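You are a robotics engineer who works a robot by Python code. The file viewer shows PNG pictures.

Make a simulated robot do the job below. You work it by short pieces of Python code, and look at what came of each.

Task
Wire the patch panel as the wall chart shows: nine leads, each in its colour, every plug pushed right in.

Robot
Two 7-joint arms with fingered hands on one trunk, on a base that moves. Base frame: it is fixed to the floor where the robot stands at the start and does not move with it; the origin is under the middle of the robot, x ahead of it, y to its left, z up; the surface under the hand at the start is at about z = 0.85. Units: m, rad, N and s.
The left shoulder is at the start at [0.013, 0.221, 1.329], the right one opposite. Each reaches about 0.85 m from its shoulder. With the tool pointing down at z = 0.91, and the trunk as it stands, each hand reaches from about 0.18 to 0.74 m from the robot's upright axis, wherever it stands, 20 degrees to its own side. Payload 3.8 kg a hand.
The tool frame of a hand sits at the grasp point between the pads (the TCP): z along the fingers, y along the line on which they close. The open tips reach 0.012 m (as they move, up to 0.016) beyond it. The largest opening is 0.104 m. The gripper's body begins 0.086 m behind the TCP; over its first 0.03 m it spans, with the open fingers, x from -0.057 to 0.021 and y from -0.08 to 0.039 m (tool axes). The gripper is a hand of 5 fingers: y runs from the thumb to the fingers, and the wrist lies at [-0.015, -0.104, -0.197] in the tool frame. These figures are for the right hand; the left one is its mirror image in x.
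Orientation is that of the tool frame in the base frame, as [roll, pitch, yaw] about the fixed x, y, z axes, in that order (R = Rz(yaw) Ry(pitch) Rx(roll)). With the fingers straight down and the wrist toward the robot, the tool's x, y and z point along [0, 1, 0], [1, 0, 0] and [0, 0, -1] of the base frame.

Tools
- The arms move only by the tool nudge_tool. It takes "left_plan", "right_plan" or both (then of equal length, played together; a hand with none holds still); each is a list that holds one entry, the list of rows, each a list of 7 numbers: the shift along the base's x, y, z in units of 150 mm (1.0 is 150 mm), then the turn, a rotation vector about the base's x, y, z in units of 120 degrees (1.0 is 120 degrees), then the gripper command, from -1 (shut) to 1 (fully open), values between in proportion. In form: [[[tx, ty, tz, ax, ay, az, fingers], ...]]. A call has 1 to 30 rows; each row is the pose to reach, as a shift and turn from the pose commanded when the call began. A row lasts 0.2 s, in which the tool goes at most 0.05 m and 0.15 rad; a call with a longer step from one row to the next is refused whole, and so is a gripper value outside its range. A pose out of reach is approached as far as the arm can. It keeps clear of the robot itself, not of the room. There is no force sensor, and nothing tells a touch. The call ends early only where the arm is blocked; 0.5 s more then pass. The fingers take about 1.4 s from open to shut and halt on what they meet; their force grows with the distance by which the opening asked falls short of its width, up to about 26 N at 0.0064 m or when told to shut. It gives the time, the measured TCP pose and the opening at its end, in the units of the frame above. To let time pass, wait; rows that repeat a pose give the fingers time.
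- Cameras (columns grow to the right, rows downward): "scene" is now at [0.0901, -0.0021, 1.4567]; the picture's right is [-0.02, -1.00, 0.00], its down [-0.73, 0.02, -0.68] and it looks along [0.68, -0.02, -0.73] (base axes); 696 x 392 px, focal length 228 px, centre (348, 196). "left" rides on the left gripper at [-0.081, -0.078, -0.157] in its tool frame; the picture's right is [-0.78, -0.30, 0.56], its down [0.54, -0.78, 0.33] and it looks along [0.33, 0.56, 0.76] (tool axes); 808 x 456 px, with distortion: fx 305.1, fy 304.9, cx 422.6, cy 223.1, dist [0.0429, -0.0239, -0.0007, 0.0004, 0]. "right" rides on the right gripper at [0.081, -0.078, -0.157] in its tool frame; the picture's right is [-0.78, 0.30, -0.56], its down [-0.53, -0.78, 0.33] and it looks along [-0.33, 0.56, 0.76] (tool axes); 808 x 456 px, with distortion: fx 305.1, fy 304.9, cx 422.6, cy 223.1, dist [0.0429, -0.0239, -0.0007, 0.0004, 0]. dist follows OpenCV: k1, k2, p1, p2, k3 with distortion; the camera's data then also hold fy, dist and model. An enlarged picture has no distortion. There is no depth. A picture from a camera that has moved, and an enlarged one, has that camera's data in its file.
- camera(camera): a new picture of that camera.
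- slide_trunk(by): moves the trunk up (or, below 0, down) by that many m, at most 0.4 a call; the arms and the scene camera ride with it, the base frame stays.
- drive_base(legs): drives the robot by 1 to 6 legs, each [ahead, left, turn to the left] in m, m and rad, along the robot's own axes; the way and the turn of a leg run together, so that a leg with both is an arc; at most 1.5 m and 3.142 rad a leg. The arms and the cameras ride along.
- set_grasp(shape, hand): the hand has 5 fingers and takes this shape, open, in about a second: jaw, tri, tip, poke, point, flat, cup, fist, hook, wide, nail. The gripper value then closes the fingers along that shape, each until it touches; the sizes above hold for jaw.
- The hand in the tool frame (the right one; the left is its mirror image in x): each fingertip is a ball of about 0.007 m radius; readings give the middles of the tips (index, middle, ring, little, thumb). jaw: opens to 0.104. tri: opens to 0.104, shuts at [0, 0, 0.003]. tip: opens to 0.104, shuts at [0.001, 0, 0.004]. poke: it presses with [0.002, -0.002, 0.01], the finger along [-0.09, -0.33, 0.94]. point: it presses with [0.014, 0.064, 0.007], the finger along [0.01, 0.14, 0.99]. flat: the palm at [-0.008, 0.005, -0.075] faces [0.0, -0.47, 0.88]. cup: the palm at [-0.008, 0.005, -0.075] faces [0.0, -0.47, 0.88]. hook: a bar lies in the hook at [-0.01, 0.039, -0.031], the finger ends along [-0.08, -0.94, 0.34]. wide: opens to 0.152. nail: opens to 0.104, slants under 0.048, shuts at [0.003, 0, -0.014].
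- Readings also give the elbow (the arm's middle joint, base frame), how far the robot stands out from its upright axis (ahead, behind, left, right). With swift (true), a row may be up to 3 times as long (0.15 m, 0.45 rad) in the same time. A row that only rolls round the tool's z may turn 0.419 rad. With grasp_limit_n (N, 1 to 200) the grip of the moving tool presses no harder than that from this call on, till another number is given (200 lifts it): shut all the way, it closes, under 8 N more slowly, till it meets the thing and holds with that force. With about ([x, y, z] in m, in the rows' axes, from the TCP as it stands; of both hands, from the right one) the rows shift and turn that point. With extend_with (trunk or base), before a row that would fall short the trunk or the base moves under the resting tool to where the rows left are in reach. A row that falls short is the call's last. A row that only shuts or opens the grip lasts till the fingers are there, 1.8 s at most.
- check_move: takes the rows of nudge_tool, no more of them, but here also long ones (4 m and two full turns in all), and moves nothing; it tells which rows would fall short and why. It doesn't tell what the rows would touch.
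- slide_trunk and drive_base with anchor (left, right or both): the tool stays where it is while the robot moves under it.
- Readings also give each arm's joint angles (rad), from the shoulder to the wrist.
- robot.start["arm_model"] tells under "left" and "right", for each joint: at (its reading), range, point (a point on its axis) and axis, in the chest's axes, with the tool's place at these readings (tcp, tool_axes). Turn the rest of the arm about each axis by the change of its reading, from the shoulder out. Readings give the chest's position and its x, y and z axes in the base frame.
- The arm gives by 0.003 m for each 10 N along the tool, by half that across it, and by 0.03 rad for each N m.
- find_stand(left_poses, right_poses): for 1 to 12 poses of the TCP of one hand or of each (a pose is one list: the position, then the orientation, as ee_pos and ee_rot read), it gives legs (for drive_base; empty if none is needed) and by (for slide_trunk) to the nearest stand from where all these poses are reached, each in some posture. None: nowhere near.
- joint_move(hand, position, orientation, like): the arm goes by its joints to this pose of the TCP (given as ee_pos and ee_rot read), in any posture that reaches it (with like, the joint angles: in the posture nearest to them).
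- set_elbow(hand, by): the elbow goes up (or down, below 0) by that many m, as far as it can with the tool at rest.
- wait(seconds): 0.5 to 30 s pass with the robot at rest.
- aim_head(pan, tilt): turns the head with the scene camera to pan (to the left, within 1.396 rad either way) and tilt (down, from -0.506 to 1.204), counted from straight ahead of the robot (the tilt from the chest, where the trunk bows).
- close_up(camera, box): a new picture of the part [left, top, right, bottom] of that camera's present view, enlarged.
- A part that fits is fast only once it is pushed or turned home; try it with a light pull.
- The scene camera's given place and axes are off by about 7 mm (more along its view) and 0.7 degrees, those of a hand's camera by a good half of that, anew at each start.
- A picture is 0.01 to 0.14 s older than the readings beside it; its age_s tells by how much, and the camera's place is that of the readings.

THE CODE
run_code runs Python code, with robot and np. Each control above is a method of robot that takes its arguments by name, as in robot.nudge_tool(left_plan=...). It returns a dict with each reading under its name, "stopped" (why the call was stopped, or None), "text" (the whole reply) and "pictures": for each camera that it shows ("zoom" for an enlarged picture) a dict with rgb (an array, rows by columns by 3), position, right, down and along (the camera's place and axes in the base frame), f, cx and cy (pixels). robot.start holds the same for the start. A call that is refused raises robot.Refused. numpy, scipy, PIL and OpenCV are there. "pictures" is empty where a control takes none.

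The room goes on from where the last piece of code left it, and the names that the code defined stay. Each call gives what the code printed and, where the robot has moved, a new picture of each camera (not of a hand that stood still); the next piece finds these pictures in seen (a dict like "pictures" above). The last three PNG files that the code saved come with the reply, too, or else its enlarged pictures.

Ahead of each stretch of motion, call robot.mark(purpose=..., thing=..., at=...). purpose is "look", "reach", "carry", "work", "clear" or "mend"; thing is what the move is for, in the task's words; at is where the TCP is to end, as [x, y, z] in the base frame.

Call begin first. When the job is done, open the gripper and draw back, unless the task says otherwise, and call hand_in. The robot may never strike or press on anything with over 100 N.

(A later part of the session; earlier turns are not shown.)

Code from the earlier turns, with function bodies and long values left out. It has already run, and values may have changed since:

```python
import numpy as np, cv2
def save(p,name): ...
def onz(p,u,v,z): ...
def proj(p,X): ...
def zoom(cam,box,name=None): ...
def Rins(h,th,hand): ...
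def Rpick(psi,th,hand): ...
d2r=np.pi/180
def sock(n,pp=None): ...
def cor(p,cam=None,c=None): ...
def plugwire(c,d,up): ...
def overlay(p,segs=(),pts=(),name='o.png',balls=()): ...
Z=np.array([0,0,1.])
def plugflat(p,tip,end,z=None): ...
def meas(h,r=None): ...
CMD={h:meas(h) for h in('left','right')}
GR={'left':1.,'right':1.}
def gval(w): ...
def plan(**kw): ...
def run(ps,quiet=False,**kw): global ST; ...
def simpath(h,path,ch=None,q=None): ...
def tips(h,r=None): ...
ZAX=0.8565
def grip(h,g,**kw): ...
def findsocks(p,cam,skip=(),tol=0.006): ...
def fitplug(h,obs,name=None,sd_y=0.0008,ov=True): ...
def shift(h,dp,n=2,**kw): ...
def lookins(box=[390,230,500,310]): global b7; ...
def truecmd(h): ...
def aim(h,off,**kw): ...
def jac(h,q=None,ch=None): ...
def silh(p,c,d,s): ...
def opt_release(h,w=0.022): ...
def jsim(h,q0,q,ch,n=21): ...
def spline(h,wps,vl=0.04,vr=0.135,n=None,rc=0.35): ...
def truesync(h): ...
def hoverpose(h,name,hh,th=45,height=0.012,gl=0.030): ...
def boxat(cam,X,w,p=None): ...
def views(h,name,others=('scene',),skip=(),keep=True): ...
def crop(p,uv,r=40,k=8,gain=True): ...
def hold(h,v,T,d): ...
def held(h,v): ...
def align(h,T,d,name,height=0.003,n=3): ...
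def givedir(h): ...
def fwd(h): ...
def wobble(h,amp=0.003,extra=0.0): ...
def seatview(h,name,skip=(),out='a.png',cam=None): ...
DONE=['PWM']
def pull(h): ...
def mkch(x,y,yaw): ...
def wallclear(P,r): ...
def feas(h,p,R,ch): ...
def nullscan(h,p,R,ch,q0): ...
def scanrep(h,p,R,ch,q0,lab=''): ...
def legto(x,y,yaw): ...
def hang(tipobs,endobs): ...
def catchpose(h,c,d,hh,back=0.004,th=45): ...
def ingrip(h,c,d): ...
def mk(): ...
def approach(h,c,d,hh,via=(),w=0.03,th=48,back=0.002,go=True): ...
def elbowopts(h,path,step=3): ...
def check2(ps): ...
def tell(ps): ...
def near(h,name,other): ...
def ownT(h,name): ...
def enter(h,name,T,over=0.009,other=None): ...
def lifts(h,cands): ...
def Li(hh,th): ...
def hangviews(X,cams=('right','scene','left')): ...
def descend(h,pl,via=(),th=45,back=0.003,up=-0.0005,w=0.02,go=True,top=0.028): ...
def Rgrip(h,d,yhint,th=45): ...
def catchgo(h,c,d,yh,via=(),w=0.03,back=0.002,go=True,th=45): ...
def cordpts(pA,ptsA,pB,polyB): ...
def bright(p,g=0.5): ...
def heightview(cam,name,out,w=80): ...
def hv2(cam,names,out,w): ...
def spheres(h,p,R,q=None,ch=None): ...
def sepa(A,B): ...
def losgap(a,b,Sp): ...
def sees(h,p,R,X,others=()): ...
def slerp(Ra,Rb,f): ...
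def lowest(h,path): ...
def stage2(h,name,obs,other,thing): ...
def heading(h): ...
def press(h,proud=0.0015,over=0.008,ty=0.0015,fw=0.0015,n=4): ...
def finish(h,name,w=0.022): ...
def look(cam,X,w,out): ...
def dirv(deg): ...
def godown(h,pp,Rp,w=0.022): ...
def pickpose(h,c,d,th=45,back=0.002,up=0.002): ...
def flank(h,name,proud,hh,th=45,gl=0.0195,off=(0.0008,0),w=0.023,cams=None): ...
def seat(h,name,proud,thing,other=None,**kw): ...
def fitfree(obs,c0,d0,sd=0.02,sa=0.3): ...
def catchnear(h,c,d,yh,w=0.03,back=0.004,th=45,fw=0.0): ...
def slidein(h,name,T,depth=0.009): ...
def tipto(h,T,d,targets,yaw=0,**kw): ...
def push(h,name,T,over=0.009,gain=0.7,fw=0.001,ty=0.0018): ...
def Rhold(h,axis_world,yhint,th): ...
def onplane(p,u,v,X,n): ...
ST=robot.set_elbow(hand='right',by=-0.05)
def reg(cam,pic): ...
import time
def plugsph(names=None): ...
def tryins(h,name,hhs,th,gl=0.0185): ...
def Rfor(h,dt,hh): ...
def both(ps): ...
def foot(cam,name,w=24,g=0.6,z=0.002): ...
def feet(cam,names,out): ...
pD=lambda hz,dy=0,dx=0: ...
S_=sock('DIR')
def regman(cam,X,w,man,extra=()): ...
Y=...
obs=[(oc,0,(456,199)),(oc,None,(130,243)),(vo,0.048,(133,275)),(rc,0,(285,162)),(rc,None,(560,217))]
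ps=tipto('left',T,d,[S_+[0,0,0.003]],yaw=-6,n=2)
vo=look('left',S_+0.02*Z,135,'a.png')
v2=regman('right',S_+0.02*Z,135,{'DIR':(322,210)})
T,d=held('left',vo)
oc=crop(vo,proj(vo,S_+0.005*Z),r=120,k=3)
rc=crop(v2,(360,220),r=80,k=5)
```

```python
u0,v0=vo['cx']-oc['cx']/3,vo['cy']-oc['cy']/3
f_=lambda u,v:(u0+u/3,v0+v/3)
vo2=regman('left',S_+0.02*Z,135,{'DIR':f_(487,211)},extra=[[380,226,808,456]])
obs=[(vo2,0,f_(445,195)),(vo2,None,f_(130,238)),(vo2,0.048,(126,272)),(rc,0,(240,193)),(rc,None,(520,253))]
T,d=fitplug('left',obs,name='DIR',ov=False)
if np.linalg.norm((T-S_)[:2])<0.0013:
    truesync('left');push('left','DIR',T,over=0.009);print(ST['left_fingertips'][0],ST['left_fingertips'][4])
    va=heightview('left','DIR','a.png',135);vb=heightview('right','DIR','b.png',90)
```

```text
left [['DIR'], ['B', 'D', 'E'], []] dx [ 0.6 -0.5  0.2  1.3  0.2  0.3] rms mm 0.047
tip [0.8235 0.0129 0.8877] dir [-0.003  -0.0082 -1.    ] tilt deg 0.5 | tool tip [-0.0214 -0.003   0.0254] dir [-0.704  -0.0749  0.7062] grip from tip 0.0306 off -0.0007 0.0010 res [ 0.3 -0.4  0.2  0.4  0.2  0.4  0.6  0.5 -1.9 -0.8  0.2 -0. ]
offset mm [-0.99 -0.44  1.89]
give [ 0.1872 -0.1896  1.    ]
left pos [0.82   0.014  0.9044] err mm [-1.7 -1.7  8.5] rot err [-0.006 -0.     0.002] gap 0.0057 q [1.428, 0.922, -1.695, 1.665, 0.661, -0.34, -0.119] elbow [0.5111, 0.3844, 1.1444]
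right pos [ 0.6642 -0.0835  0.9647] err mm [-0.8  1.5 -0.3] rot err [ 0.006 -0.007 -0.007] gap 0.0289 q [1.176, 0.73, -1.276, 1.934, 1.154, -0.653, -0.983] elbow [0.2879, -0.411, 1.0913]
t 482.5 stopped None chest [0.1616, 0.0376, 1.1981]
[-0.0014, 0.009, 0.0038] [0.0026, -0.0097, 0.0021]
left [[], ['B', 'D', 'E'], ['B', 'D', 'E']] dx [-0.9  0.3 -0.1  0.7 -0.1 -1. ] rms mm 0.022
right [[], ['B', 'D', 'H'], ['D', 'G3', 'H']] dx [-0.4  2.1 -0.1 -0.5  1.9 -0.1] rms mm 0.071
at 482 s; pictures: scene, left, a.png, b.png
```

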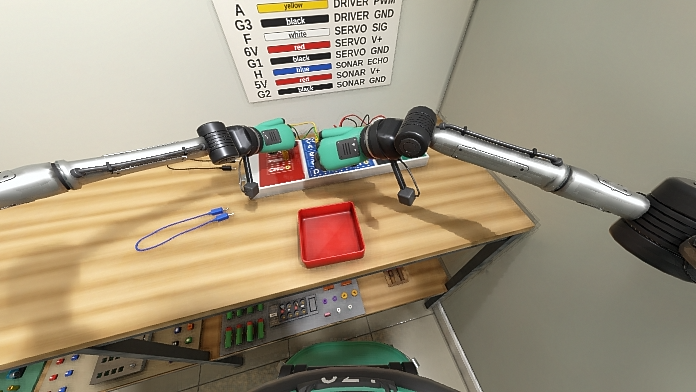

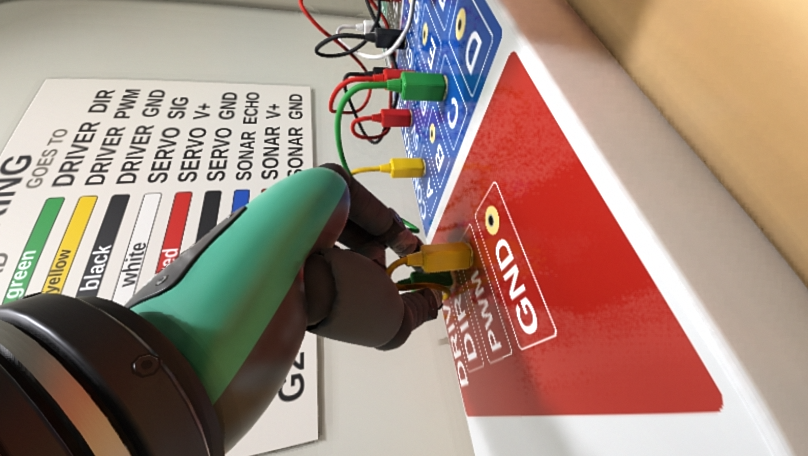

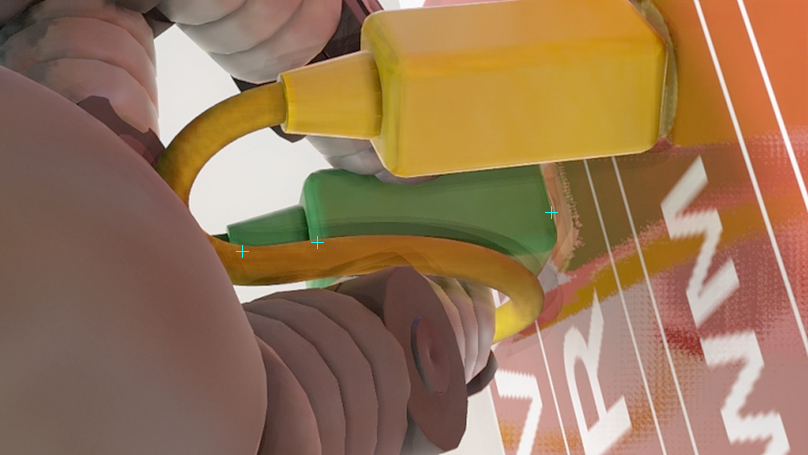

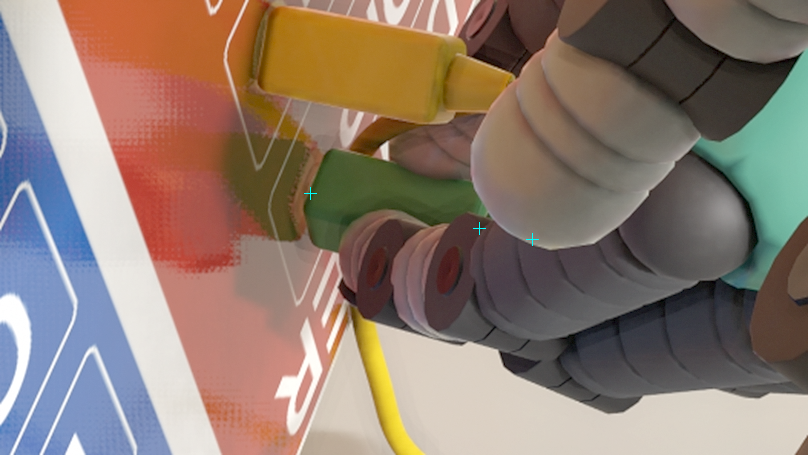

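```python
def rock(h,extra=0.004,amp=0.0018,lim=18):
    c0=CMD[h][0]-extra*givedir(h);R_=CMD[h][1]
    run({h:[((CMD[h][0]+c0)/2,R_,-1)]+[(c0+amp*np.array([np.cos(a_),np.sin(a_),0]),R_,-1) for a_ in np.linspace(-np.pi/2,1.5*np.pi,4,endpoint=False)]+[(c0,R_,-1)]},grasp_limit_n=lim)
    print(ST[h+'_fingertips'][0],ST[h+'_fingertips'][4])
rock('left')
va=heightview('left','DIR','a.png',135);vb=heightview('right','DIR','b.png',90);feet('right',['DIR','PWM','C'],'c.png')
```

```text
left pos [0.819  0.0141 0.9026] err mm [-1.9 -2.4 10.7] rot err [-0.011 -0.006  0.002] gap 0.0037 q [1.412, 0.925, -1.684, 1.667, 0.644, -0.333, -0.112] elbow [0.5109, 0.3892, 1.1412]
right pos [ 0.6637 -0.0837  0.9652] err mm [-1.3  1.3  0.2] rot err [ 0.005 -0.01  -0.006] gap 0.0289 q [1.176, 0.73, -1.276, 1.934, 1.154, -0.653, -0.983] elbow [0.2879, -0.411, 1.0913]
t 483.9 stopped None chest [0.161, 0.0379, 1.1983]
[-0.0014, 0.009, 0.0038] [0.0045, -0.0084, 0.0017]
left [[], ['B', 'D', 'E'], ['B', 'D', 'E']] dx [-1.2  0.3  0.2 -0.4  0.5 -1. ] rms mm 0.017
right [[], ['B', 'D', 'G3', 'H'], ['D', 'G3', 'H']] dx [-0.3  2.1 -0.1 -0.7  1.9 -0. ] rms mm 0.069
at 484 s; pictures: scene, a.png, b.png, c.png
```

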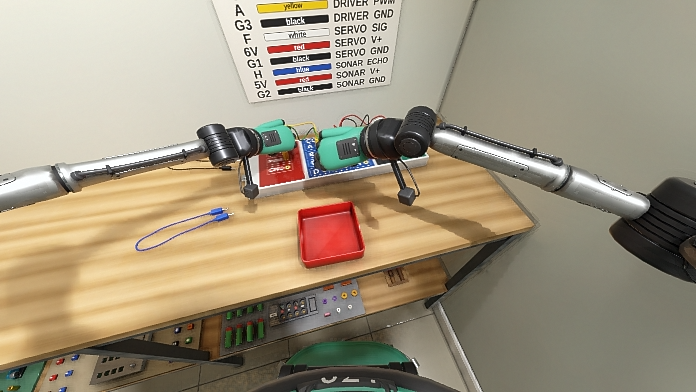

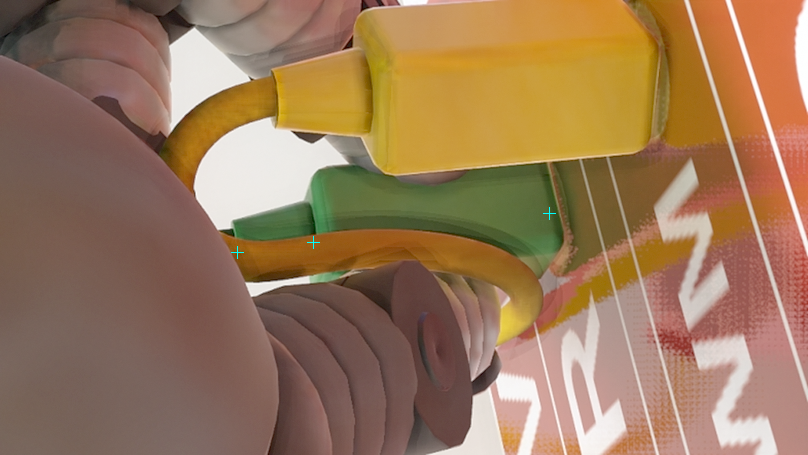

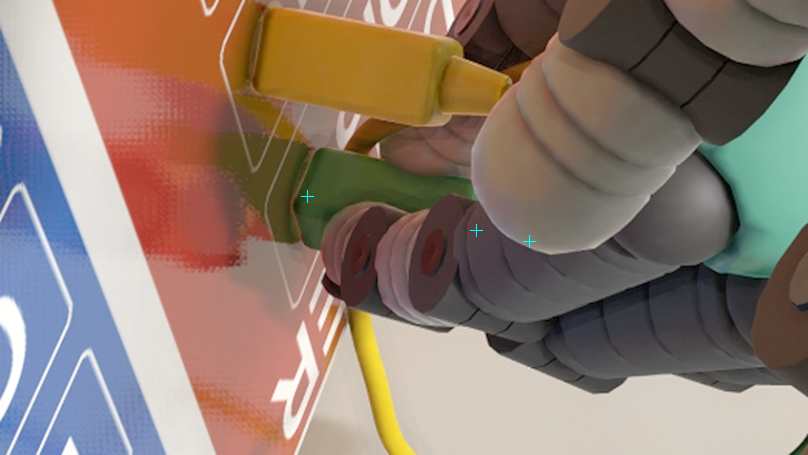

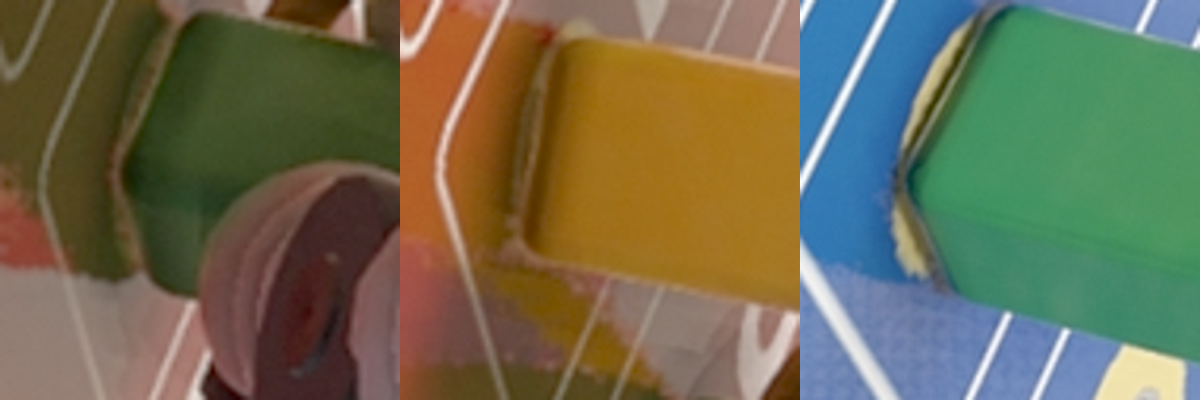

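```python
robot.mark(purpose='work',thing='light pull on the green plug in DIR',at=list(map(float,meas('left')[0]+0.005*Z)))
pull('left');print(ST['left_fingertips'][0],ST['left_fingertips'][4])
va=heightview('left','DIR','a.png',135);feet('left',['DIR','PWM','C'],'b.png');feet('right',['DIR','PWM','C'],'c.png')
```

```text
left pos [0.8191 0.015  0.9052] err mm [-0.4  1.2 -2.6] rot err [0.003 0.009 0.006] gap 0.0035 q [1.471, 0.923, -1.738, 1.677, 0.668, -0.344, -0.096] elbow [0.5155, 0.3831, 1.1515]
right pos [ 0.665  -0.086   0.9637] err mm [ 0.  -1.  -1.3] rot err [ 0.004 -0.005 -0.006] gap 0.0289 q [1.178, 0.73, -1.276, 1.936, 1.155, -0.656, -0.981] elbow [0.2879, -0.411, 1.0913]
t 484.8 stopped None chest [0.1644, 0.0378, 1.1983]
[-0.0011, 0.0085, 0.0043] [0.0014, -0.0102, 0.0016]
left [[], ['B', 'D', 'E'], ['DGND', 'B', 'D', 'E']] dx [-0.1 -0.5 -0.2  0.8 -0.2 -0.3] rms mm 0.016
at 485 s; pictures: scene, a.png, b.png, c.png
```

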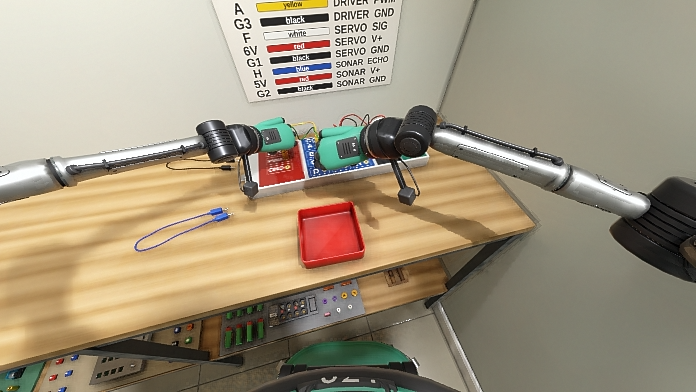

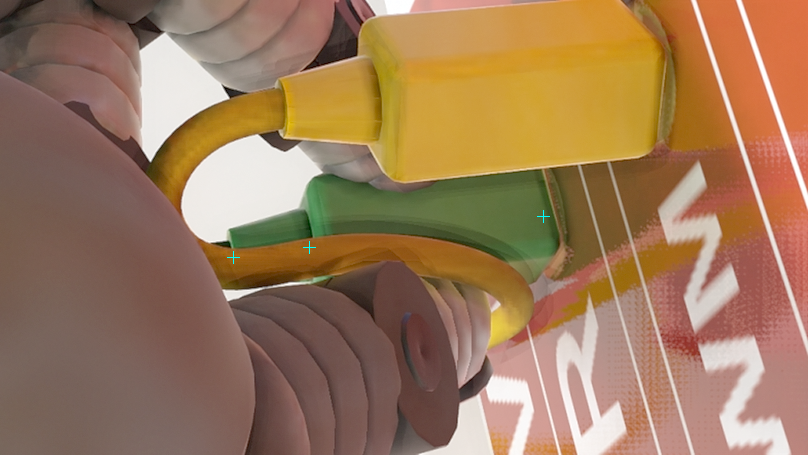

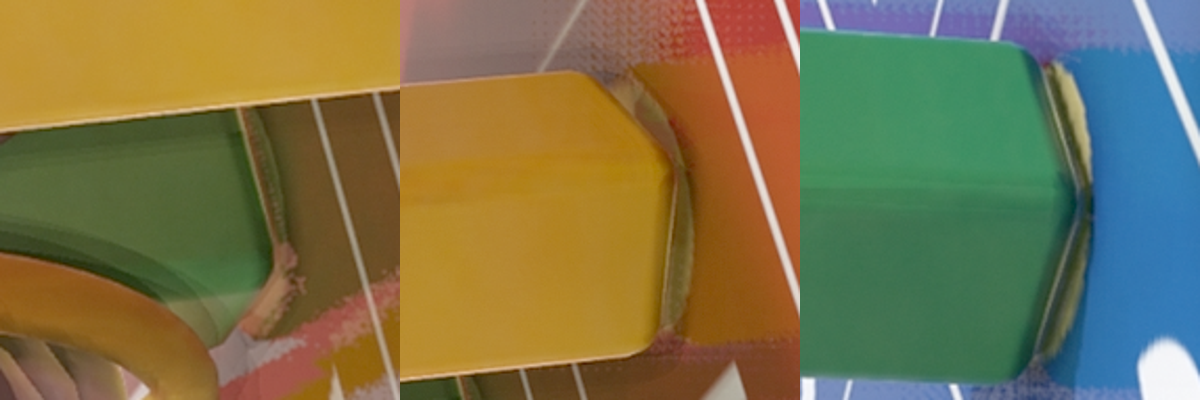

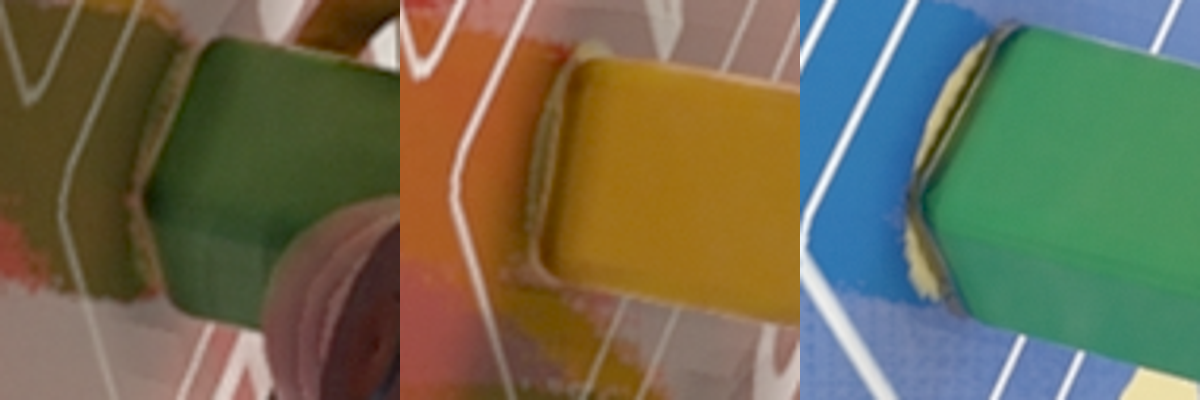

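```python
DONE.append('DIR')
Xb=np.array([0.85,0.175,0.856])
vs_=look('scene',Xb+[0,0.06,0],116,'a.png');vr_=look('right',Xb,135,'b.png')
vs2=look('scene',np.array([0.66,0.24,0.856]),135,'c.png')
```

```text
scene [[], ['DGND'], []] dx [-0.1 -0.1 -0.   0.3 -0.1  0. ] rms mm 0.001
right [[], ['B', 'D', 'G3', 'H'], ['G3', 'H']] dx [-0.7  1.4  0.4  0.2  0.6  0. ] rms mm 0.063
scene [[], ['DGND'], []] dx [-0.1 -0.1 -0.   0.3 -0.1  0. ] rms mm 0.001
at 485 s; pictures: a.png, b.png, c.png
```

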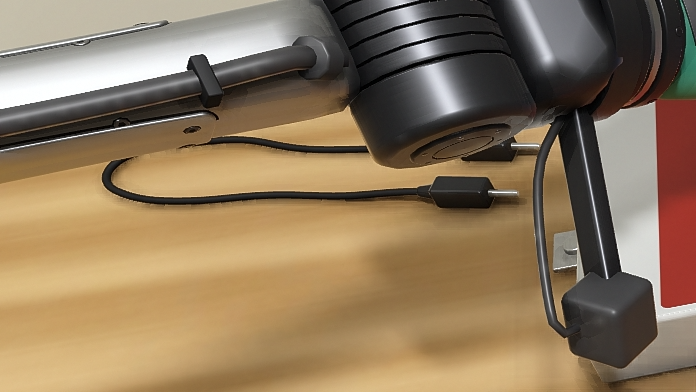

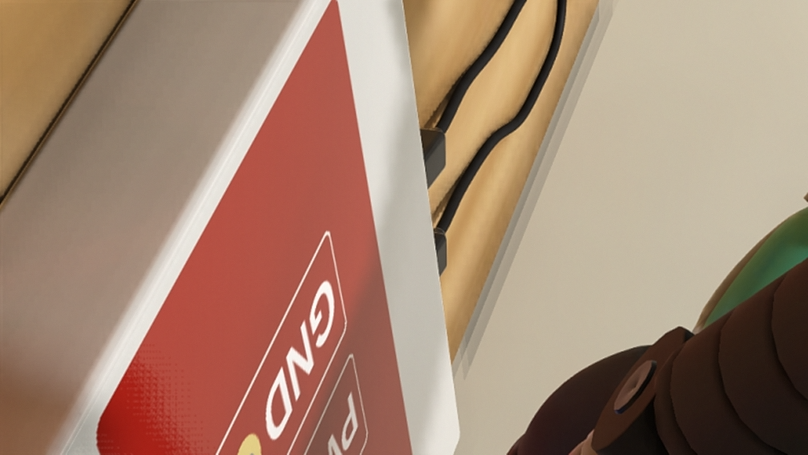

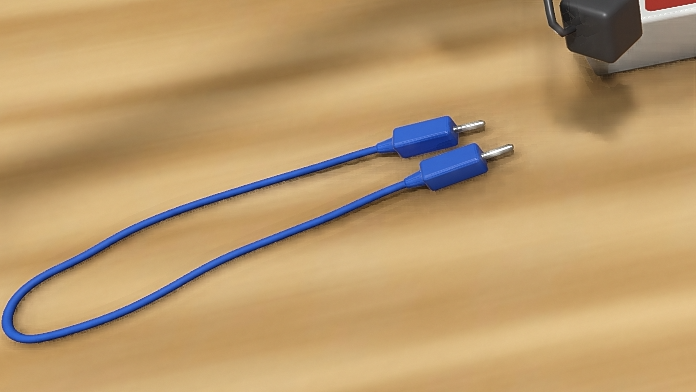

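```python
KA=plugflat(vs_,(518,193),(417,190));print(onz(vs_,546,146,ZAX),KA[0]+0.027*KA[1])
BA=plugflat(vs2,(513,147),(406,183));BB=plugflat(vs2,(484,124),(378,147))
pp,Rp=pickpose('left',*KA,th=47,back=0.004,up=0.001);print(pp)
truesync('left');p0,R0=CMD['left']
ps=plan(left=[(p0-0.045*R0[:,2]+0.02*Z,R0,None),([0.79,0.08,0.99],slerp(R0,Rp,0.45),None),(pp+[-0.003,0,0.08],Rp,gval(0.02)),(pp+0.042*Z,Rp,None)])
print(tell(ps))
for (p,R,g),x in zip(ps['left'],simpath('left',ps['left'])):
    S=spheres('left',p,R,q=x[0]);print(p.round(3),'clr %.3f low %.3f xmax %.3f'%(x[2],min(S[:,2]-S[:,3]),max(S[:,0]+S[:,3])),x[0].round(2),x[3].round(2))
```

```text
centre [0.8387 0.1865 0.8564] heading -110.5 len 0.0489
[0.8587 0.1471 0.8564] [0.8292 0.1613 0.8564]
centre [0.6646 0.1949 0.8564] heading -83.4 len 0.0476
centre [0.6868 0.2081 0.8564] heading -92.0 len 0.0477
[0.841  0.1928 0.8603]
every row is in reach
left 17 rows | sim err 0.000 clear 0.083 at 16 [0.4869 0.424  1.1391] end q [ 1.32  1.07 -1.54  1.06  2.56 -0.78 -0.39] elbow [0.4869 0.424  1.1391]
True
[0.809 0.014 0.925] clr 0.087 low 0.914 xmax 0.820 [ 1.5   0.96 -1.73  1.75  0.67 -0.39 -0.09] [0.51 0.4  1.16]
[0.792 0.017 0.953] clr 0.117 low 0.942 xmax 0.803 [ 1.56  1.02 -1.73  1.85  0.73 -0.45 -0.09] [0.5  0.41 1.17]
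[0.788 0.026 0.965] clr 0.138 low 0.953 xmax 0.799 [ 1.6   1.05 -1.73  1.87  0.85 -0.46 -0.09] [0.5  0.42 1.18]
[0.788 0.036 0.97 ] clr 0.156 low 0.957 xmax 0.805 [ 1.62  1.08 -1.73  1.86  0.99 -0.46 -0.09] [0.49 0.42 1.18]
[0.789 0.047 0.975] clr 0.173 low 0.961 xmax 0.812 [ 1.65  1.1  -1.73  1.84  1.14 -0.46 -0.1 ] [0.49 0.43 1.19]
[0.789 0.058 0.98 ] clr 0.180 low 0.966 xmax 0.819 [ 1.66  1.13 -1.73  1.82  1.29 -0.47 -0.12] [0.49 0.43 1.19]
[0.79  0.068 0.985] clr 0.172 low 0.970 xmax 0.825 [ 1.67  1.15 -1.72  1.8   1.43 -0.49 -0.13] [0.48 0.44 1.19]
[0.791 0.08  0.988] clr 0.164 low 0.973 xmax 0.832 [ 1.66  1.17 -1.7   1.77  1.57 -0.51 -0.15] [0.48 0.44 1.19]
[0.796 0.094 0.984] clr 0.153 low 0.970 xmax 0.842 [ 1.64  1.19 -1.68  1.71  1.71 -0.52 -0.18] [0.47 0.45 1.19]
[0.802 0.109 0.977] clr 0.141 low 0.963 xmax 0.852 [ 1.61  1.19 -1.66  1.64  1.86 -0.54 -0.23] [0.47 0.45 1.18]
[0.809 0.124 0.971] clr 0.129 low 0.957 xmax 0.861 [ 1.57  1.2  -1.64  1.57  2.   -0.57 -0.26] [0.47 0.45 1.18]
[0.815 0.139 0.964] clr 0.118 low 0.951 xmax 0.870 [ 1.53  1.19 -1.62  1.49  2.13 -0.6  -0.29] [0.47 0.45 1.18]
[0.822 0.154 0.957] clr 0.108 low 0.945 xmax 0.879 [ 1.49  1.18 -1.59  1.4   2.25 -0.65 -0.3 ] [0.47 0.45 1.17]
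[0.828 0.169 0.951] clr 0.099 low 0.939 xmax 0.888 [ 1.45  1.17 -1.58  1.31  2.35 -0.7  -0.3 ] [0.47 0.44 1.16]
[0.834 0.184 0.943] clr 0.091 low 0.932 xmax 0.896 [ 1.42  1.15 -1.56  1.21  2.44 -0.75 -0.3 ] [0.48 0.44 1.16]
[0.839 0.193 0.922] clr 0.085 low 0.912 xmax 0.902 [ 1.36  1.11 -1.55  1.11  2.52 -0.78 -0.33] [0.48 0.43 1.15]
[0.841 0.193 0.902] clr 0.083 low 0.892 xmax 0.904 [ 1.32  1.07 -1.54  1.06  2.56 -0.78 -0.39] [0.49 0.42 1.14]
at 485 s; pictures: scene
```

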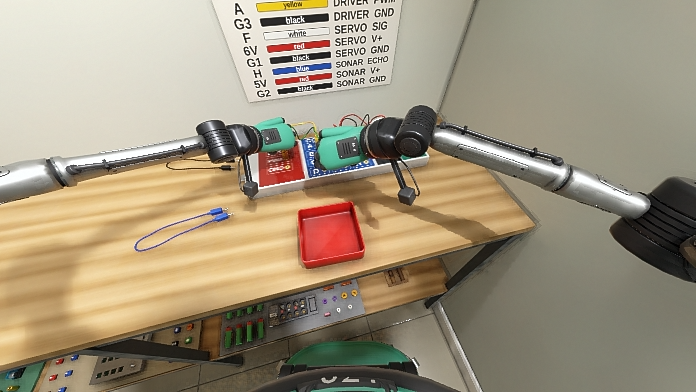

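```python
truesync('right');Rw=Rins(5*d2r,48*d2r,'right')
for pw in ([0.59,-0.09,0.97],[0.59,-0.13,0.97]):
    path=spline('right',[(pw,Rw,None)])
    RG=Rins(0*d2r,47*d2r,'right');full=path+[(np.array([0.64,pw[1],0.95]),Rw,0),(np.array([0.70,-0.17,0.99]),RG,0),(sock('G3')+0.02*Z,RG,0)]
    print(pw);elbowopts('right',full,step=2)
```

```text
[0.59, -0.09, 0.97]
by -0.159 [ 0.35 -0.27 -0.17] -0.026 -> [ 0.3099 -0.1923  0.9574] -0.068 0.0
by -0.165 [ 0.38 -0.13 -0.25] -0.016 -> [ 0.3022 -0.2213  0.9546] -0.033 0.0
by -0.163 [ 0.43  0.02 -0.33] -0.004 -> [ 0.2957 -0.2512  0.9566] 0.01 0.0
by -0.155 [ 0.48  0.16 -0.43] 0.034 -> [ 0.2908 -0.2809  0.9636] 0.048 0.0
by -0.140 [ 0.55  0.29 -0.53] 0.069 -> [ 0.2877 -0.3091  0.9752] 0.066 0.0
by -0.120 [ 0.64  0.41 -0.64] 0.101 -> [ 0.2864 -0.3345  0.9906] 0.068 0.0
by -0.096 [ 0.74  0.51 -0.77] 0.075 -> [ 0.2868 -0.3564  1.0089] 0.038 0.0
by -0.069 [ 0.85  0.6  -0.9 ] 0.053 -> [ 0.2886 -0.3746  1.0292] 0.015 0.0
by -0.041 [ 0.97  0.67 -1.05] 0.035 -> [ 0.2917 -0.389   1.0505] -0.002 0.0
by -0.013 [ 1.11  0.72 -1.2 ] 0.023 -> [ 0.2958 -0.3999  1.0722] -0.012 0.0
by 0.014 [ 1.25  0.75 -1.36] 0.015 -> [ 0.3006 -0.4074  1.0938] -0.019 0.0
by 0.042 [ 1.39  0.76 -1.51] 0.01 -> [ 0.3054 -0.4116  1.1127] -0.022 0.0
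by 0.069 [ 1.53  0.76 -1.67] 0.009 -> [ 0.3098 -0.4135  1.1288] -0.023 0.0
by 0.096 [ 1.67  0.74 -1.82] 0.012 -> [ 0.3136 -0.4139  1.1415] -0.021 0.0
[0.59, -0.13, 0.97]
by -0.159 [ 0.35 -0.27 -0.17] -0.026 -> [ 0.3093 -0.1946  0.957 ] -0.054 0.0
by -0.165 [ 0.38 -0.13 -0.25] -0.016 -> [ 0.3018 -0.2232  0.9546] -0.025 0.0
by -0.163 [ 0.43  0.02 -0.33] -0.004 -> [ 0.2954 -0.2528  0.9569] 0.003 0.0
by -0.155 [ 0.48  0.16 -0.43] 0.034 -> [ 0.2907 -0.2821  0.964 ] 0.043 0.0
by -0.140 [ 0.55  0.29 -0.53] 0.069 -> [ 0.2876 -0.3098  0.9755] 0.068 0.0
by -0.120 [ 0.64  0.41 -0.64] 0.101 -> [ 0.2864 -0.3345  0.9907] 0.05 0.0
by -0.096 [ 0.74  0.51 -0.77] 0.075 -> [ 0.2867 -0.3558  1.0083] 0.019 0.0
by -0.069 [ 0.85  0.6  -0.9 ] 0.053 -> [ 0.2885 -0.3734  1.0277] -0.004 0.0
by -0.041 [ 0.97  0.67 -1.05] 0.035 -> [ 0.2914 -0.3877  1.0482] -0.018 0.0
by -0.013 [ 1.11  0.72 -1.2 ] 0.023 -> [ 0.2952 -0.3985  1.0691] -0.027 0.0
by 0.014 [ 1.25  0.75 -1.36] 0.015 -> [ 0.2995 -0.4061  1.0893] -0.032 0.0
by 0.042 [ 1.39  0.76 -1.51] 0.01 -> [ 0.3042 -0.4108  1.1081] -0.035 0.0
by 0.069 [ 1.53  0.76 -1.67] 0.009 -> [ 0.3086 -0.4131  1.1246] -0.036 0.0
by 0.096 [ 1.67  0.74 -1.82] 0.012 -> [ 0.3125 -0.4139  1.1377] -0.034 0.0
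at 485 s; pictures: scene
```

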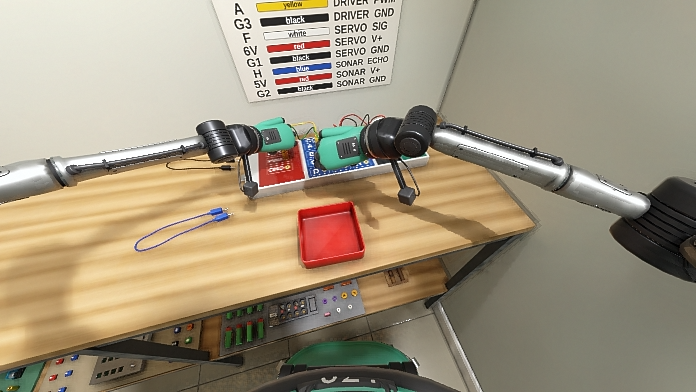

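```python
S=spheres('left',pp,Rp);print([round(wallclear(s[:3],s[3])[0],3) for s in S])
```

```text
[np.float64(-0.001), np.float64(-0.001), np.float64(0.019), np.float64(0.033), np.float64(0.016), np.float64(0.032), np.float64(0.018), np.float64(0.009), np.float64(0.027), np.float64(0.045), np.float64(0.072), np.float64(0.091), np.float64(0.117), np.float64(0.128)]
at 485 s; pictures: none, as the robot has not moved
```

```python
robot.mark(purpose='clear',thing='green plug in DIR',at=[0.79,0.02,0.955])
grip('left',gval(0.022),quiet=True,grasp_limit_n=14)
truesync('left');p0,R0=CMD['left']
run(plan(left=[(p0-0.045*R0[:,2]+0.02*Z,R0,None)],vl=0.025),quiet=True)
THING='black lead'
robot.mark(purpose='reach',thing='first plug of the third black lead',at=list(map(float,pp)))
ST=robot.set_elbow(hand='right',by=-0.115);print(ST['text'][:200]);truesync('right');truesync('left')
pw=np.array([0.59,-0.10,0.97])
ps=plan(left=[([0.79,0.08,0.99],slerp(R0,Rp,0.45),None),(pp+[-0.003,0,0.08],Rp,gval(0.02)),(pp+0.042*Z,Rp,None)],right=[(pw,Rw,gval(0.03))])
if tell(ps):
    run(ps)
    vl_=look('left',KA[0],135,'a.png');overlay(bright(vl_,.7),plugwire(*KA,Z),balls=[(t,.007) for t in tips('left')],name='a.png')
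    vs_=look('scene',sock('DIR'),160,'b.png')
```

```text
time_s: 488.8
left_ee_pos: [0.7874, 0.0173, 0.9591]
left_ee_rot: [3.025, -0.774, 0.128]
left_finger_gap: 0.0227
left_shape: tip
left_fingertips: [[0.0004, 0.0193, 0.0037], [0.0081, -0.0035, -0.0473], 
every row is in reach
left 16 rows | sim err 0.000 clear 0.083 at 15 [0.4863 0.4234 1.1377] end q [ 1.31  1.07 -1.52  1.06  2.55 -0.78 -0.38] elbow [0.4863 0.4234 1.1377]
right 16 rows | sim err 0.000 clear 0.047 at 15 [ 0.2079 -0.3804  0.9859] end q [ 0.53  0.66 -0.62  2.19  1.12 -1.04 -1.31] elbow [ 0.2079 -0.3804  0.9859]
left pos [0.8418 0.1945 0.9022] err mm [ 0.8  1.7 -0.1] rot err [-0.006  0.008 -0.003] gap 0.0202 q [1.26, 1.063, -1.443, 1.038, 2.503, -0.81, -0.368] elbow [0.4848, 0.421, 1.1308]
right pos [ 0.5902 -0.0986  0.9695] err mm [ 0.2  1.4 -0.5] rot err [ 0.002  0.002 -0.005] gap 0.0291 q [0.529, 0.654, -0.611, 2.194, 1.114, -1.044, -1.311] elbow [0.2071, -0.379, 0.9859]
t 492.4 stopped None chest [0.1642, 0.037, 1.1973]
left [[], ['DGND', 'B', 'D'], ['B']] dx [ 0.8 -0.2 -0.2  0.9  0.5 -1. ] rms mm 0.025
scene [['DGND', 'D'], ['DGND', 'D'], ['ECHO']] dx [ 0.3  0.  -0.5  0.2 -0.7  0.1] rms mm 0.025
at 492 s; pictures: scene, right, left, a.png, b.png
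```

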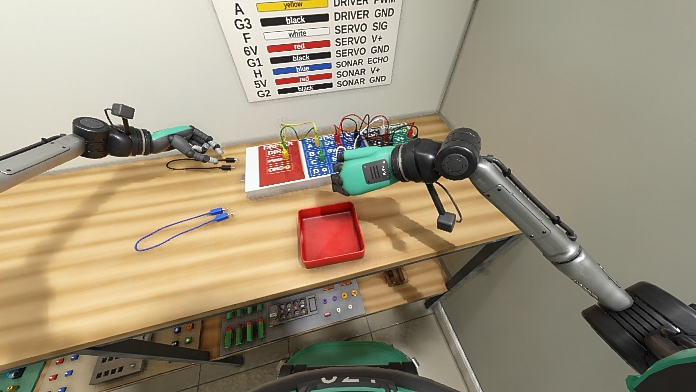

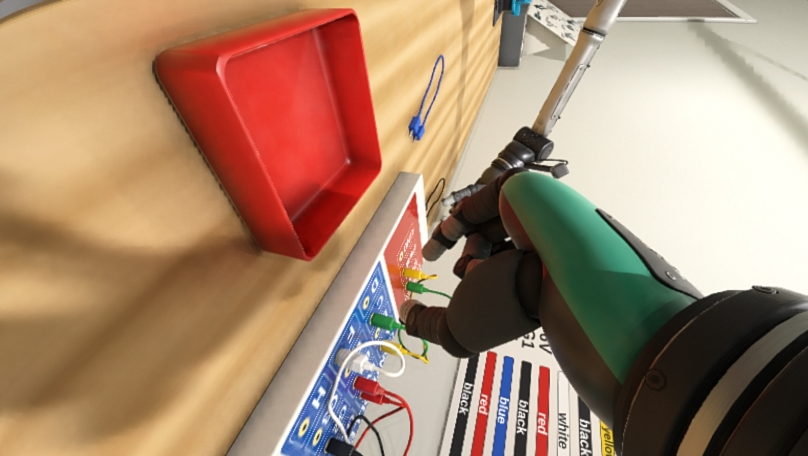

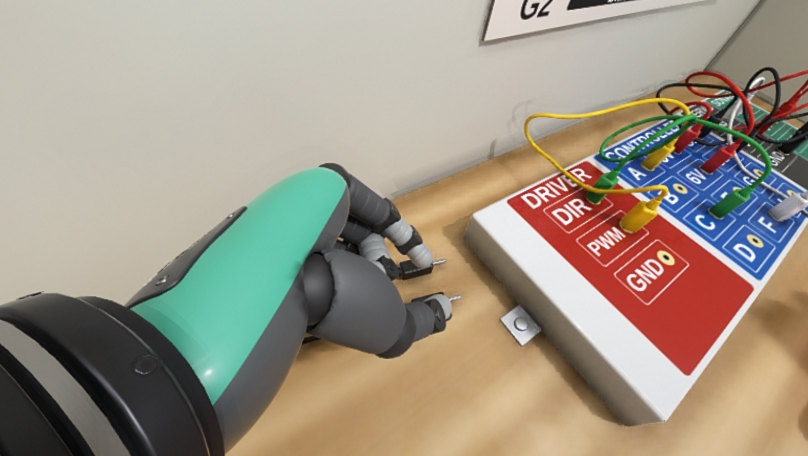

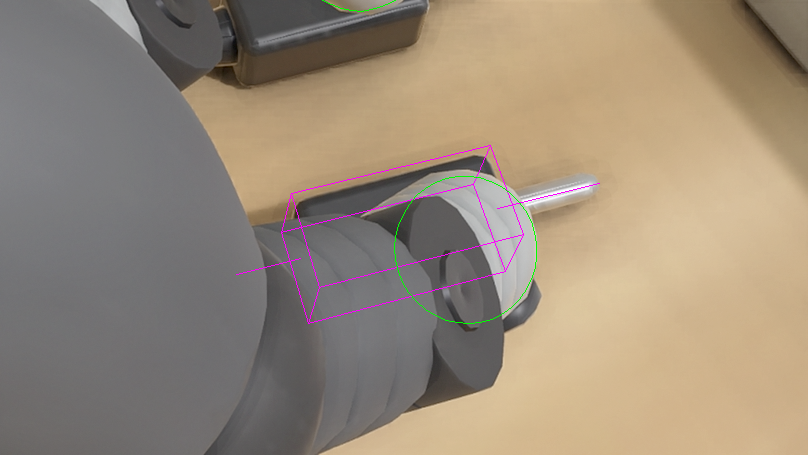

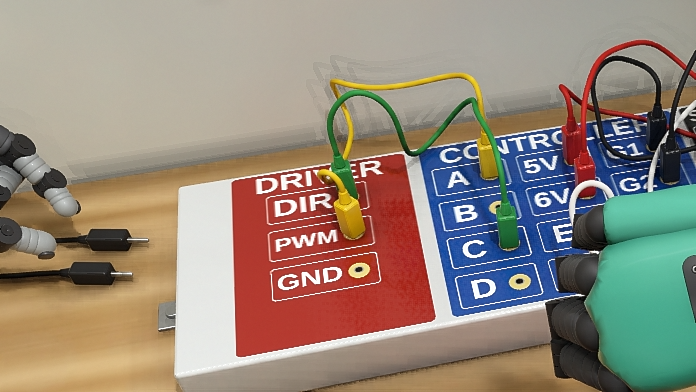

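```python
godown('left',pp,Rp,w=0.02)
ingrip('left',*KA)
v=cor(zoom('left',[360,230,495,330]),'left');overlay(bright(v,.7),plugwire(KA[0],KA[1],Z),balls=[(t,.007) for t in tips('left')],name='a.png')
print(tips('left'))
Rh=Rpick(-90*d2r,47*d2r,'left');top=np.array([0.635,-0.15,1.295])
liftw=lambda p0:[(p0+0.05*Z,Rp,-1),([0.825,0.215,1.10],Rp,None),([0.77,0.17,1.275],slerp(Rp,Rh,0.3),None),([0.665,0.08,1.30],slerp(Rp,Rh,0.7),None),([0.64,-0.03,1.297],Rh,None),(top,Rh,None)]
ps=plan(left=liftw(pp),vl=0.033);print(tell(ps))
SR=spheres('right',*meas('right'),q=np.array(ST['right_joint angles']))
print(min(sepa(spheres('left',p,R,q=x[0]),SR) for (p,R,g),x in zip(ps['left'],simpath('left',ps['left']))),min(min(wallclear(s[:3],s[3])[0] for s in spheres('left',p,R)) for p,R,g in ps['left'][2:]))
```

```text
left pos [0.8404 0.1929 0.8613] err mm [-0.6  0.1  1. ] rot err [-0.007  0.007 -0.004] gap 0.0201 q [1.133, 0.984, -1.332, 0.932, 2.492, -0.817, -0.45] elbow [0.488, 0.4081, 1.1057]
right pos [ 0.5895 -0.0991  0.9696] err mm [-0.5  0.9 -0.4] rot err [ 0.004  0.001 -0.005] gap 0.0291 q [0.527, 0.654, -0.613, 2.192, 1.112, -1.042, -1.312] elbow [0.2071, -0.379, 0.9859]
t 493.6 stopped None chest [0.1628, 0.0364, 1.1981]
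plug centre from pinch: ahead 3.1, to index 0.8, below 3.9 mm
(array([0.8554, 0.1837, 0.8585]), array([0.8231, 0.1972, 0.8605]))
every row is in reach
left 26 rows | sim err 0.000 clear 0.083 at 0 [0.4855 0.4132 1.1147] end q [ 2.13  0.6  -1.39  1.82  1.35 -1.26  1.9 ] elbow [0.524  0.3045 1.3156]
True
0.18930838246673837 0.030700062516053096
at 494 s; pictures: scene, left, a.png
```

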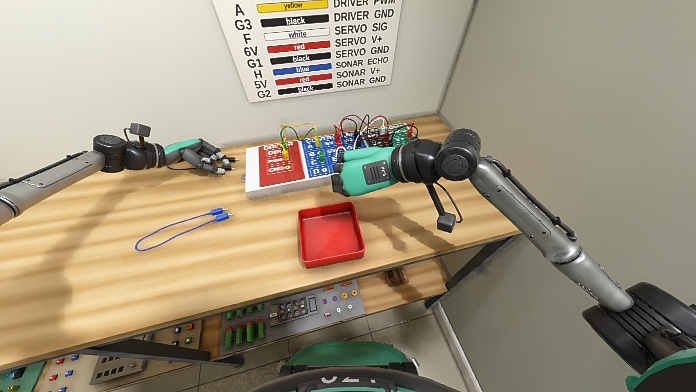

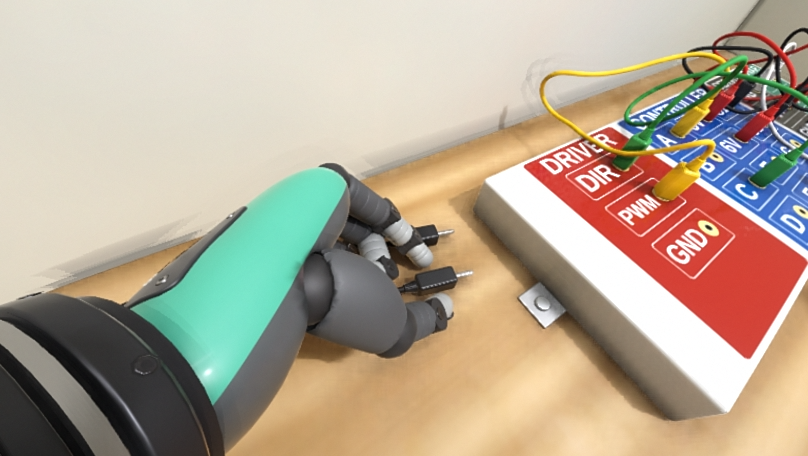

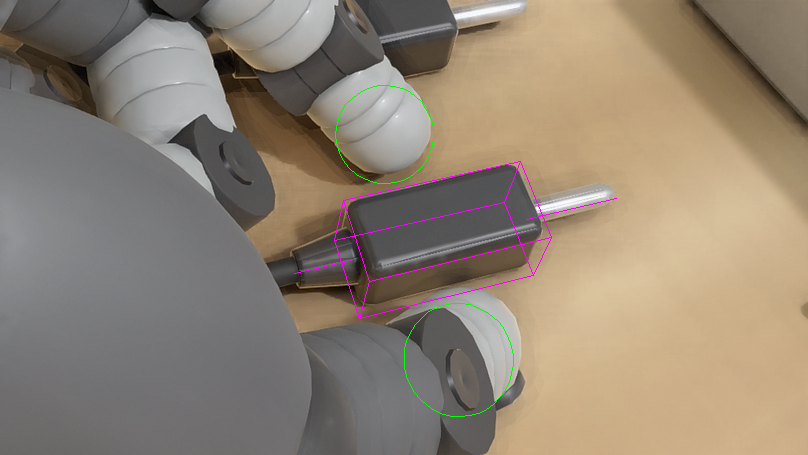

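```python
truesync('left');p0=pp-0.0015*Z
run({'left':[(p0,Rp,GR['left']),(p0,Rp,-1)]},grasp_limit_n=14,quiet=True)
print(ST['left_fingertips'][0],ST['left_fingertips'][4],tips('left'))
v=cor(zoom('left',[360,230,495,330]),'left');save(v,'a.png')
t_=tips('left');sep_=np.linalg.norm(t_[0]-t_[1]);print('tip distance',sep_)
if 0.018<sep_<0.027:
    robot.mark(purpose='carry',thing='third black lead',at=list(map(float,top)))
    run(plan(left=liftw(p0),vl=0.033));print(ST['left_fingertips'][0],ST['left_fingertips'][4])
    v=cor(zoom('left',[360,230,495,330]),'left');save(v,'b.png')
    p=robot.camera(camera='right')['pictures']['right'];save(p,'c.png')
```

```text
[-0.0009, 0.0136, 0.005] [-0.0018, -0.012, 0.0043] (array([0.8522, 0.1851, 0.8572]), array([0.8282, 0.194 , 0.8584]))
tip distance 0.025625378045991857
left pos [ 0.6383 -0.148   1.2937] err mm [ 3.3  2.  -1.3] rot err [-0.001  0.008 -0.007] gap 0.0059 q [2.112, 0.595, -1.36, 1.806, 1.349, -1.279, 1.874] elbow [0.5289, 0.3025, 1.3066]
right pos [ 0.5895 -0.0986  0.9707] err mm [-0.5  1.4  0.7] rot err [ 0.004  0.001 -0.007] gap 0.0291 q [0.534, 0.654, -0.609, 2.199, 1.114, -1.049, -1.306] elbow [0.2077, -0.3759, 0.9828]
t 500.3 stopped None chest [0.1644, 0.0378, 1.1945]
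[-0.0006, 0.0104, 0.0042] [-0.0016, -0.0113, 0.0029]
at 501 s; pictures: scene, left, a.png, b.png, c.png
```

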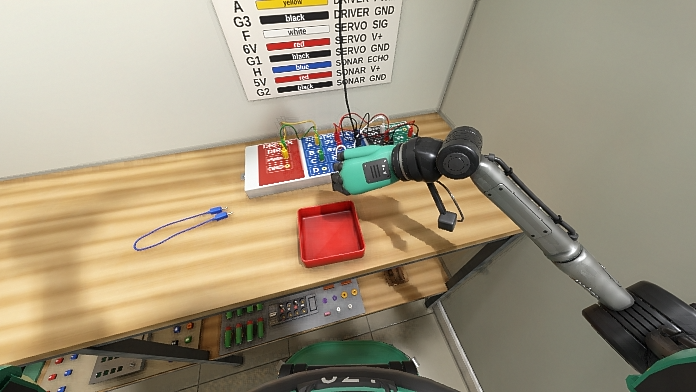

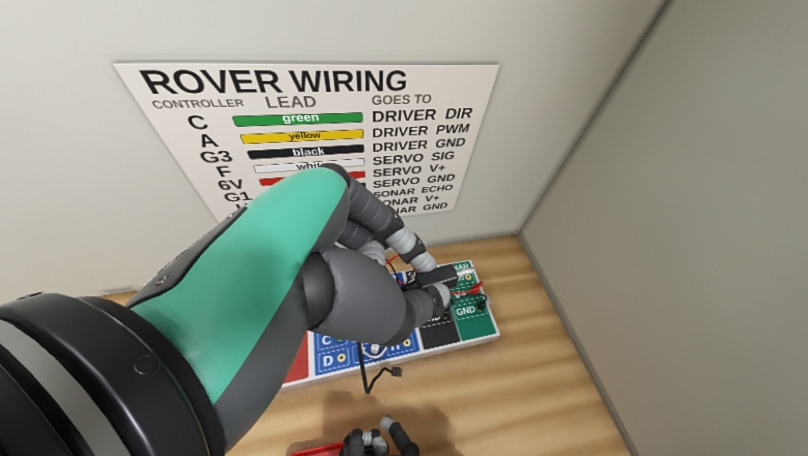

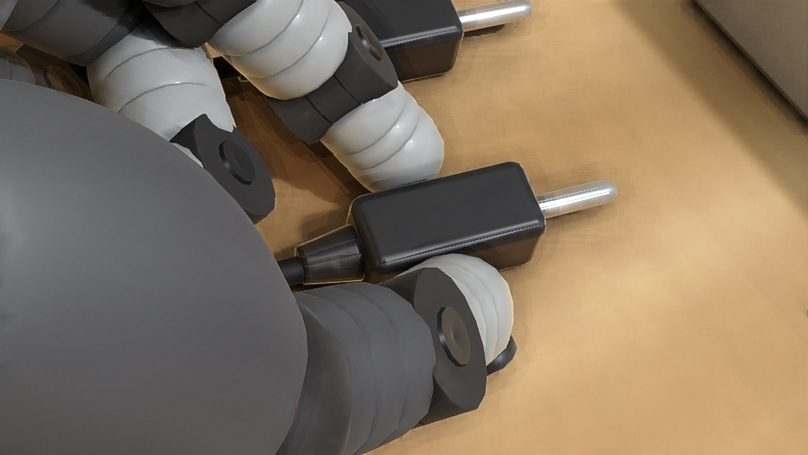

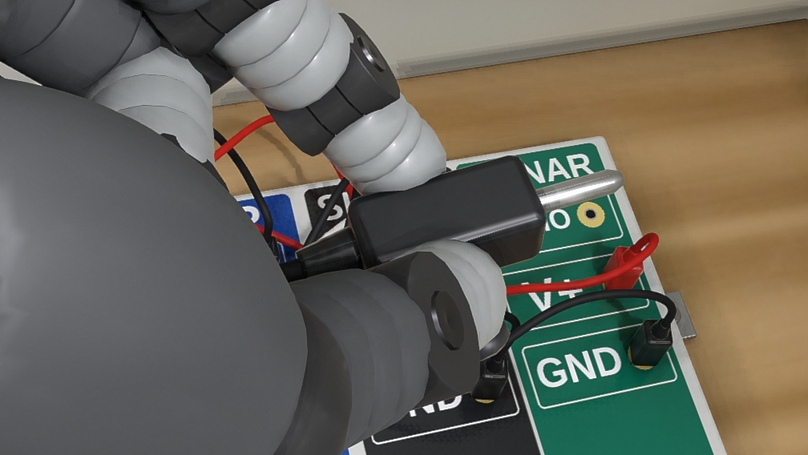

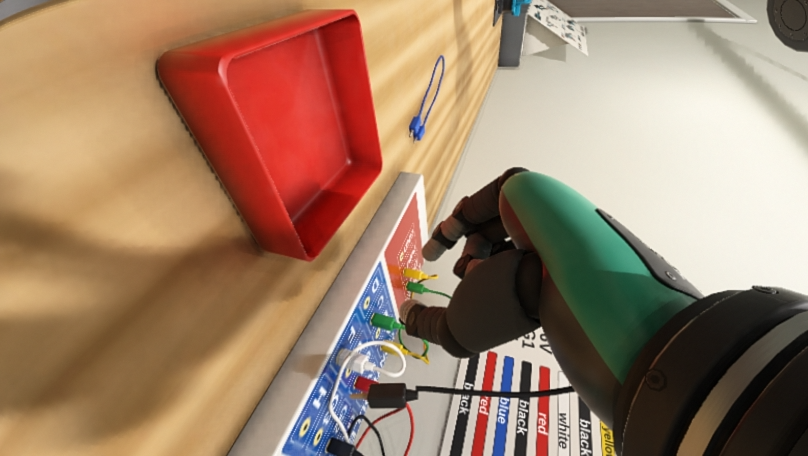

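```python
time.sleep(2.2)
fr=robot.camera(camera='right')['pictures']['right'];fl=robot.camera(camera='left')['pictures']['left']
X=np.array([0.645,-0.125,0.945])
vs=hangviews(X,cams=('left','right'))
v2=cor(zoom('right',boxat('right',X,135)),'right');save(v2,'c.png')
```

```text
left [['D'], ['D', 'H', 'ECHO']] dx [ 0.4 -0.3 -0.1  0.2 -0.3  0.5] rms mm 0.097
right [['B'], ['B', 'D', 'G3', 'H']] dx [-0.4  2.1  0.1 -1.1  0.7 -0.1] rms mm 0.043
at 506 s; pictures: a.png, b.png, c.png
```

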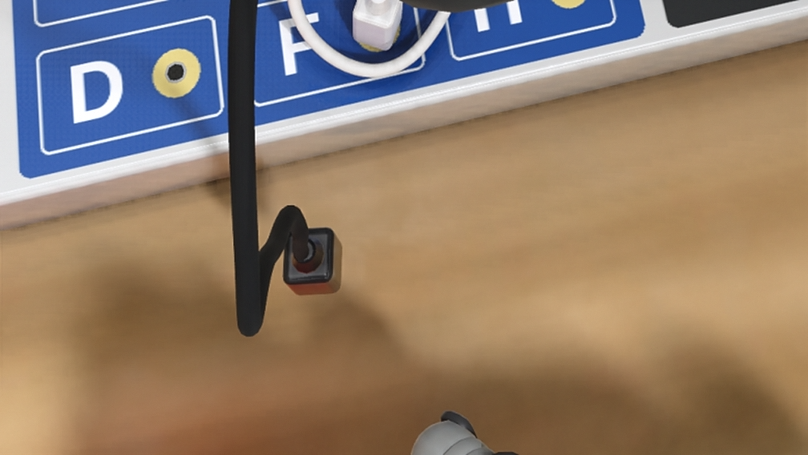

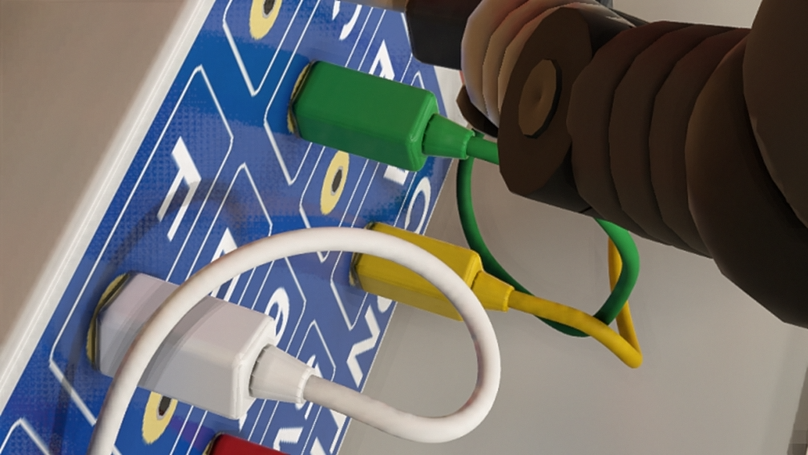

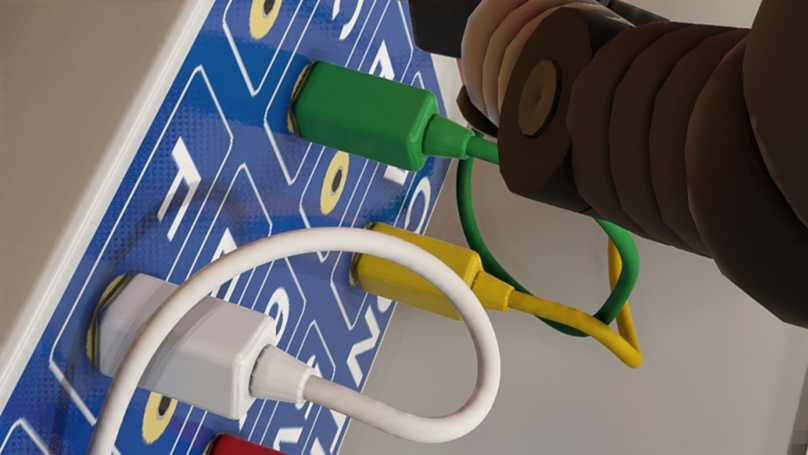

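```python
X=onz(vs[0],310,258,0.955);print(X);X=X-0.012*Z
time.sleep(2.0)
vs=hangviews(X,cams=('left','right'))
time.sleep(0.25)
v2=cor(zoom('right',boxat('right',X,135)),'right');save(v2,'c.png')
```

```text
[ 0.6448 -0.1016  0.955 ]
left [['D'], ['D', 'ECHO']] dx [ 0.  -0.2  0.2  0.6 -0.2 -0.5] rms mm 0.032
right [['B', 'D'], ['B', 'D', 'G3', 'H']] dx [-0.4  2.   0.2 -1.7  0.7 -0.2] rms mm 0.021
at 506 s; pictures: a.png, b.png, c.png
```

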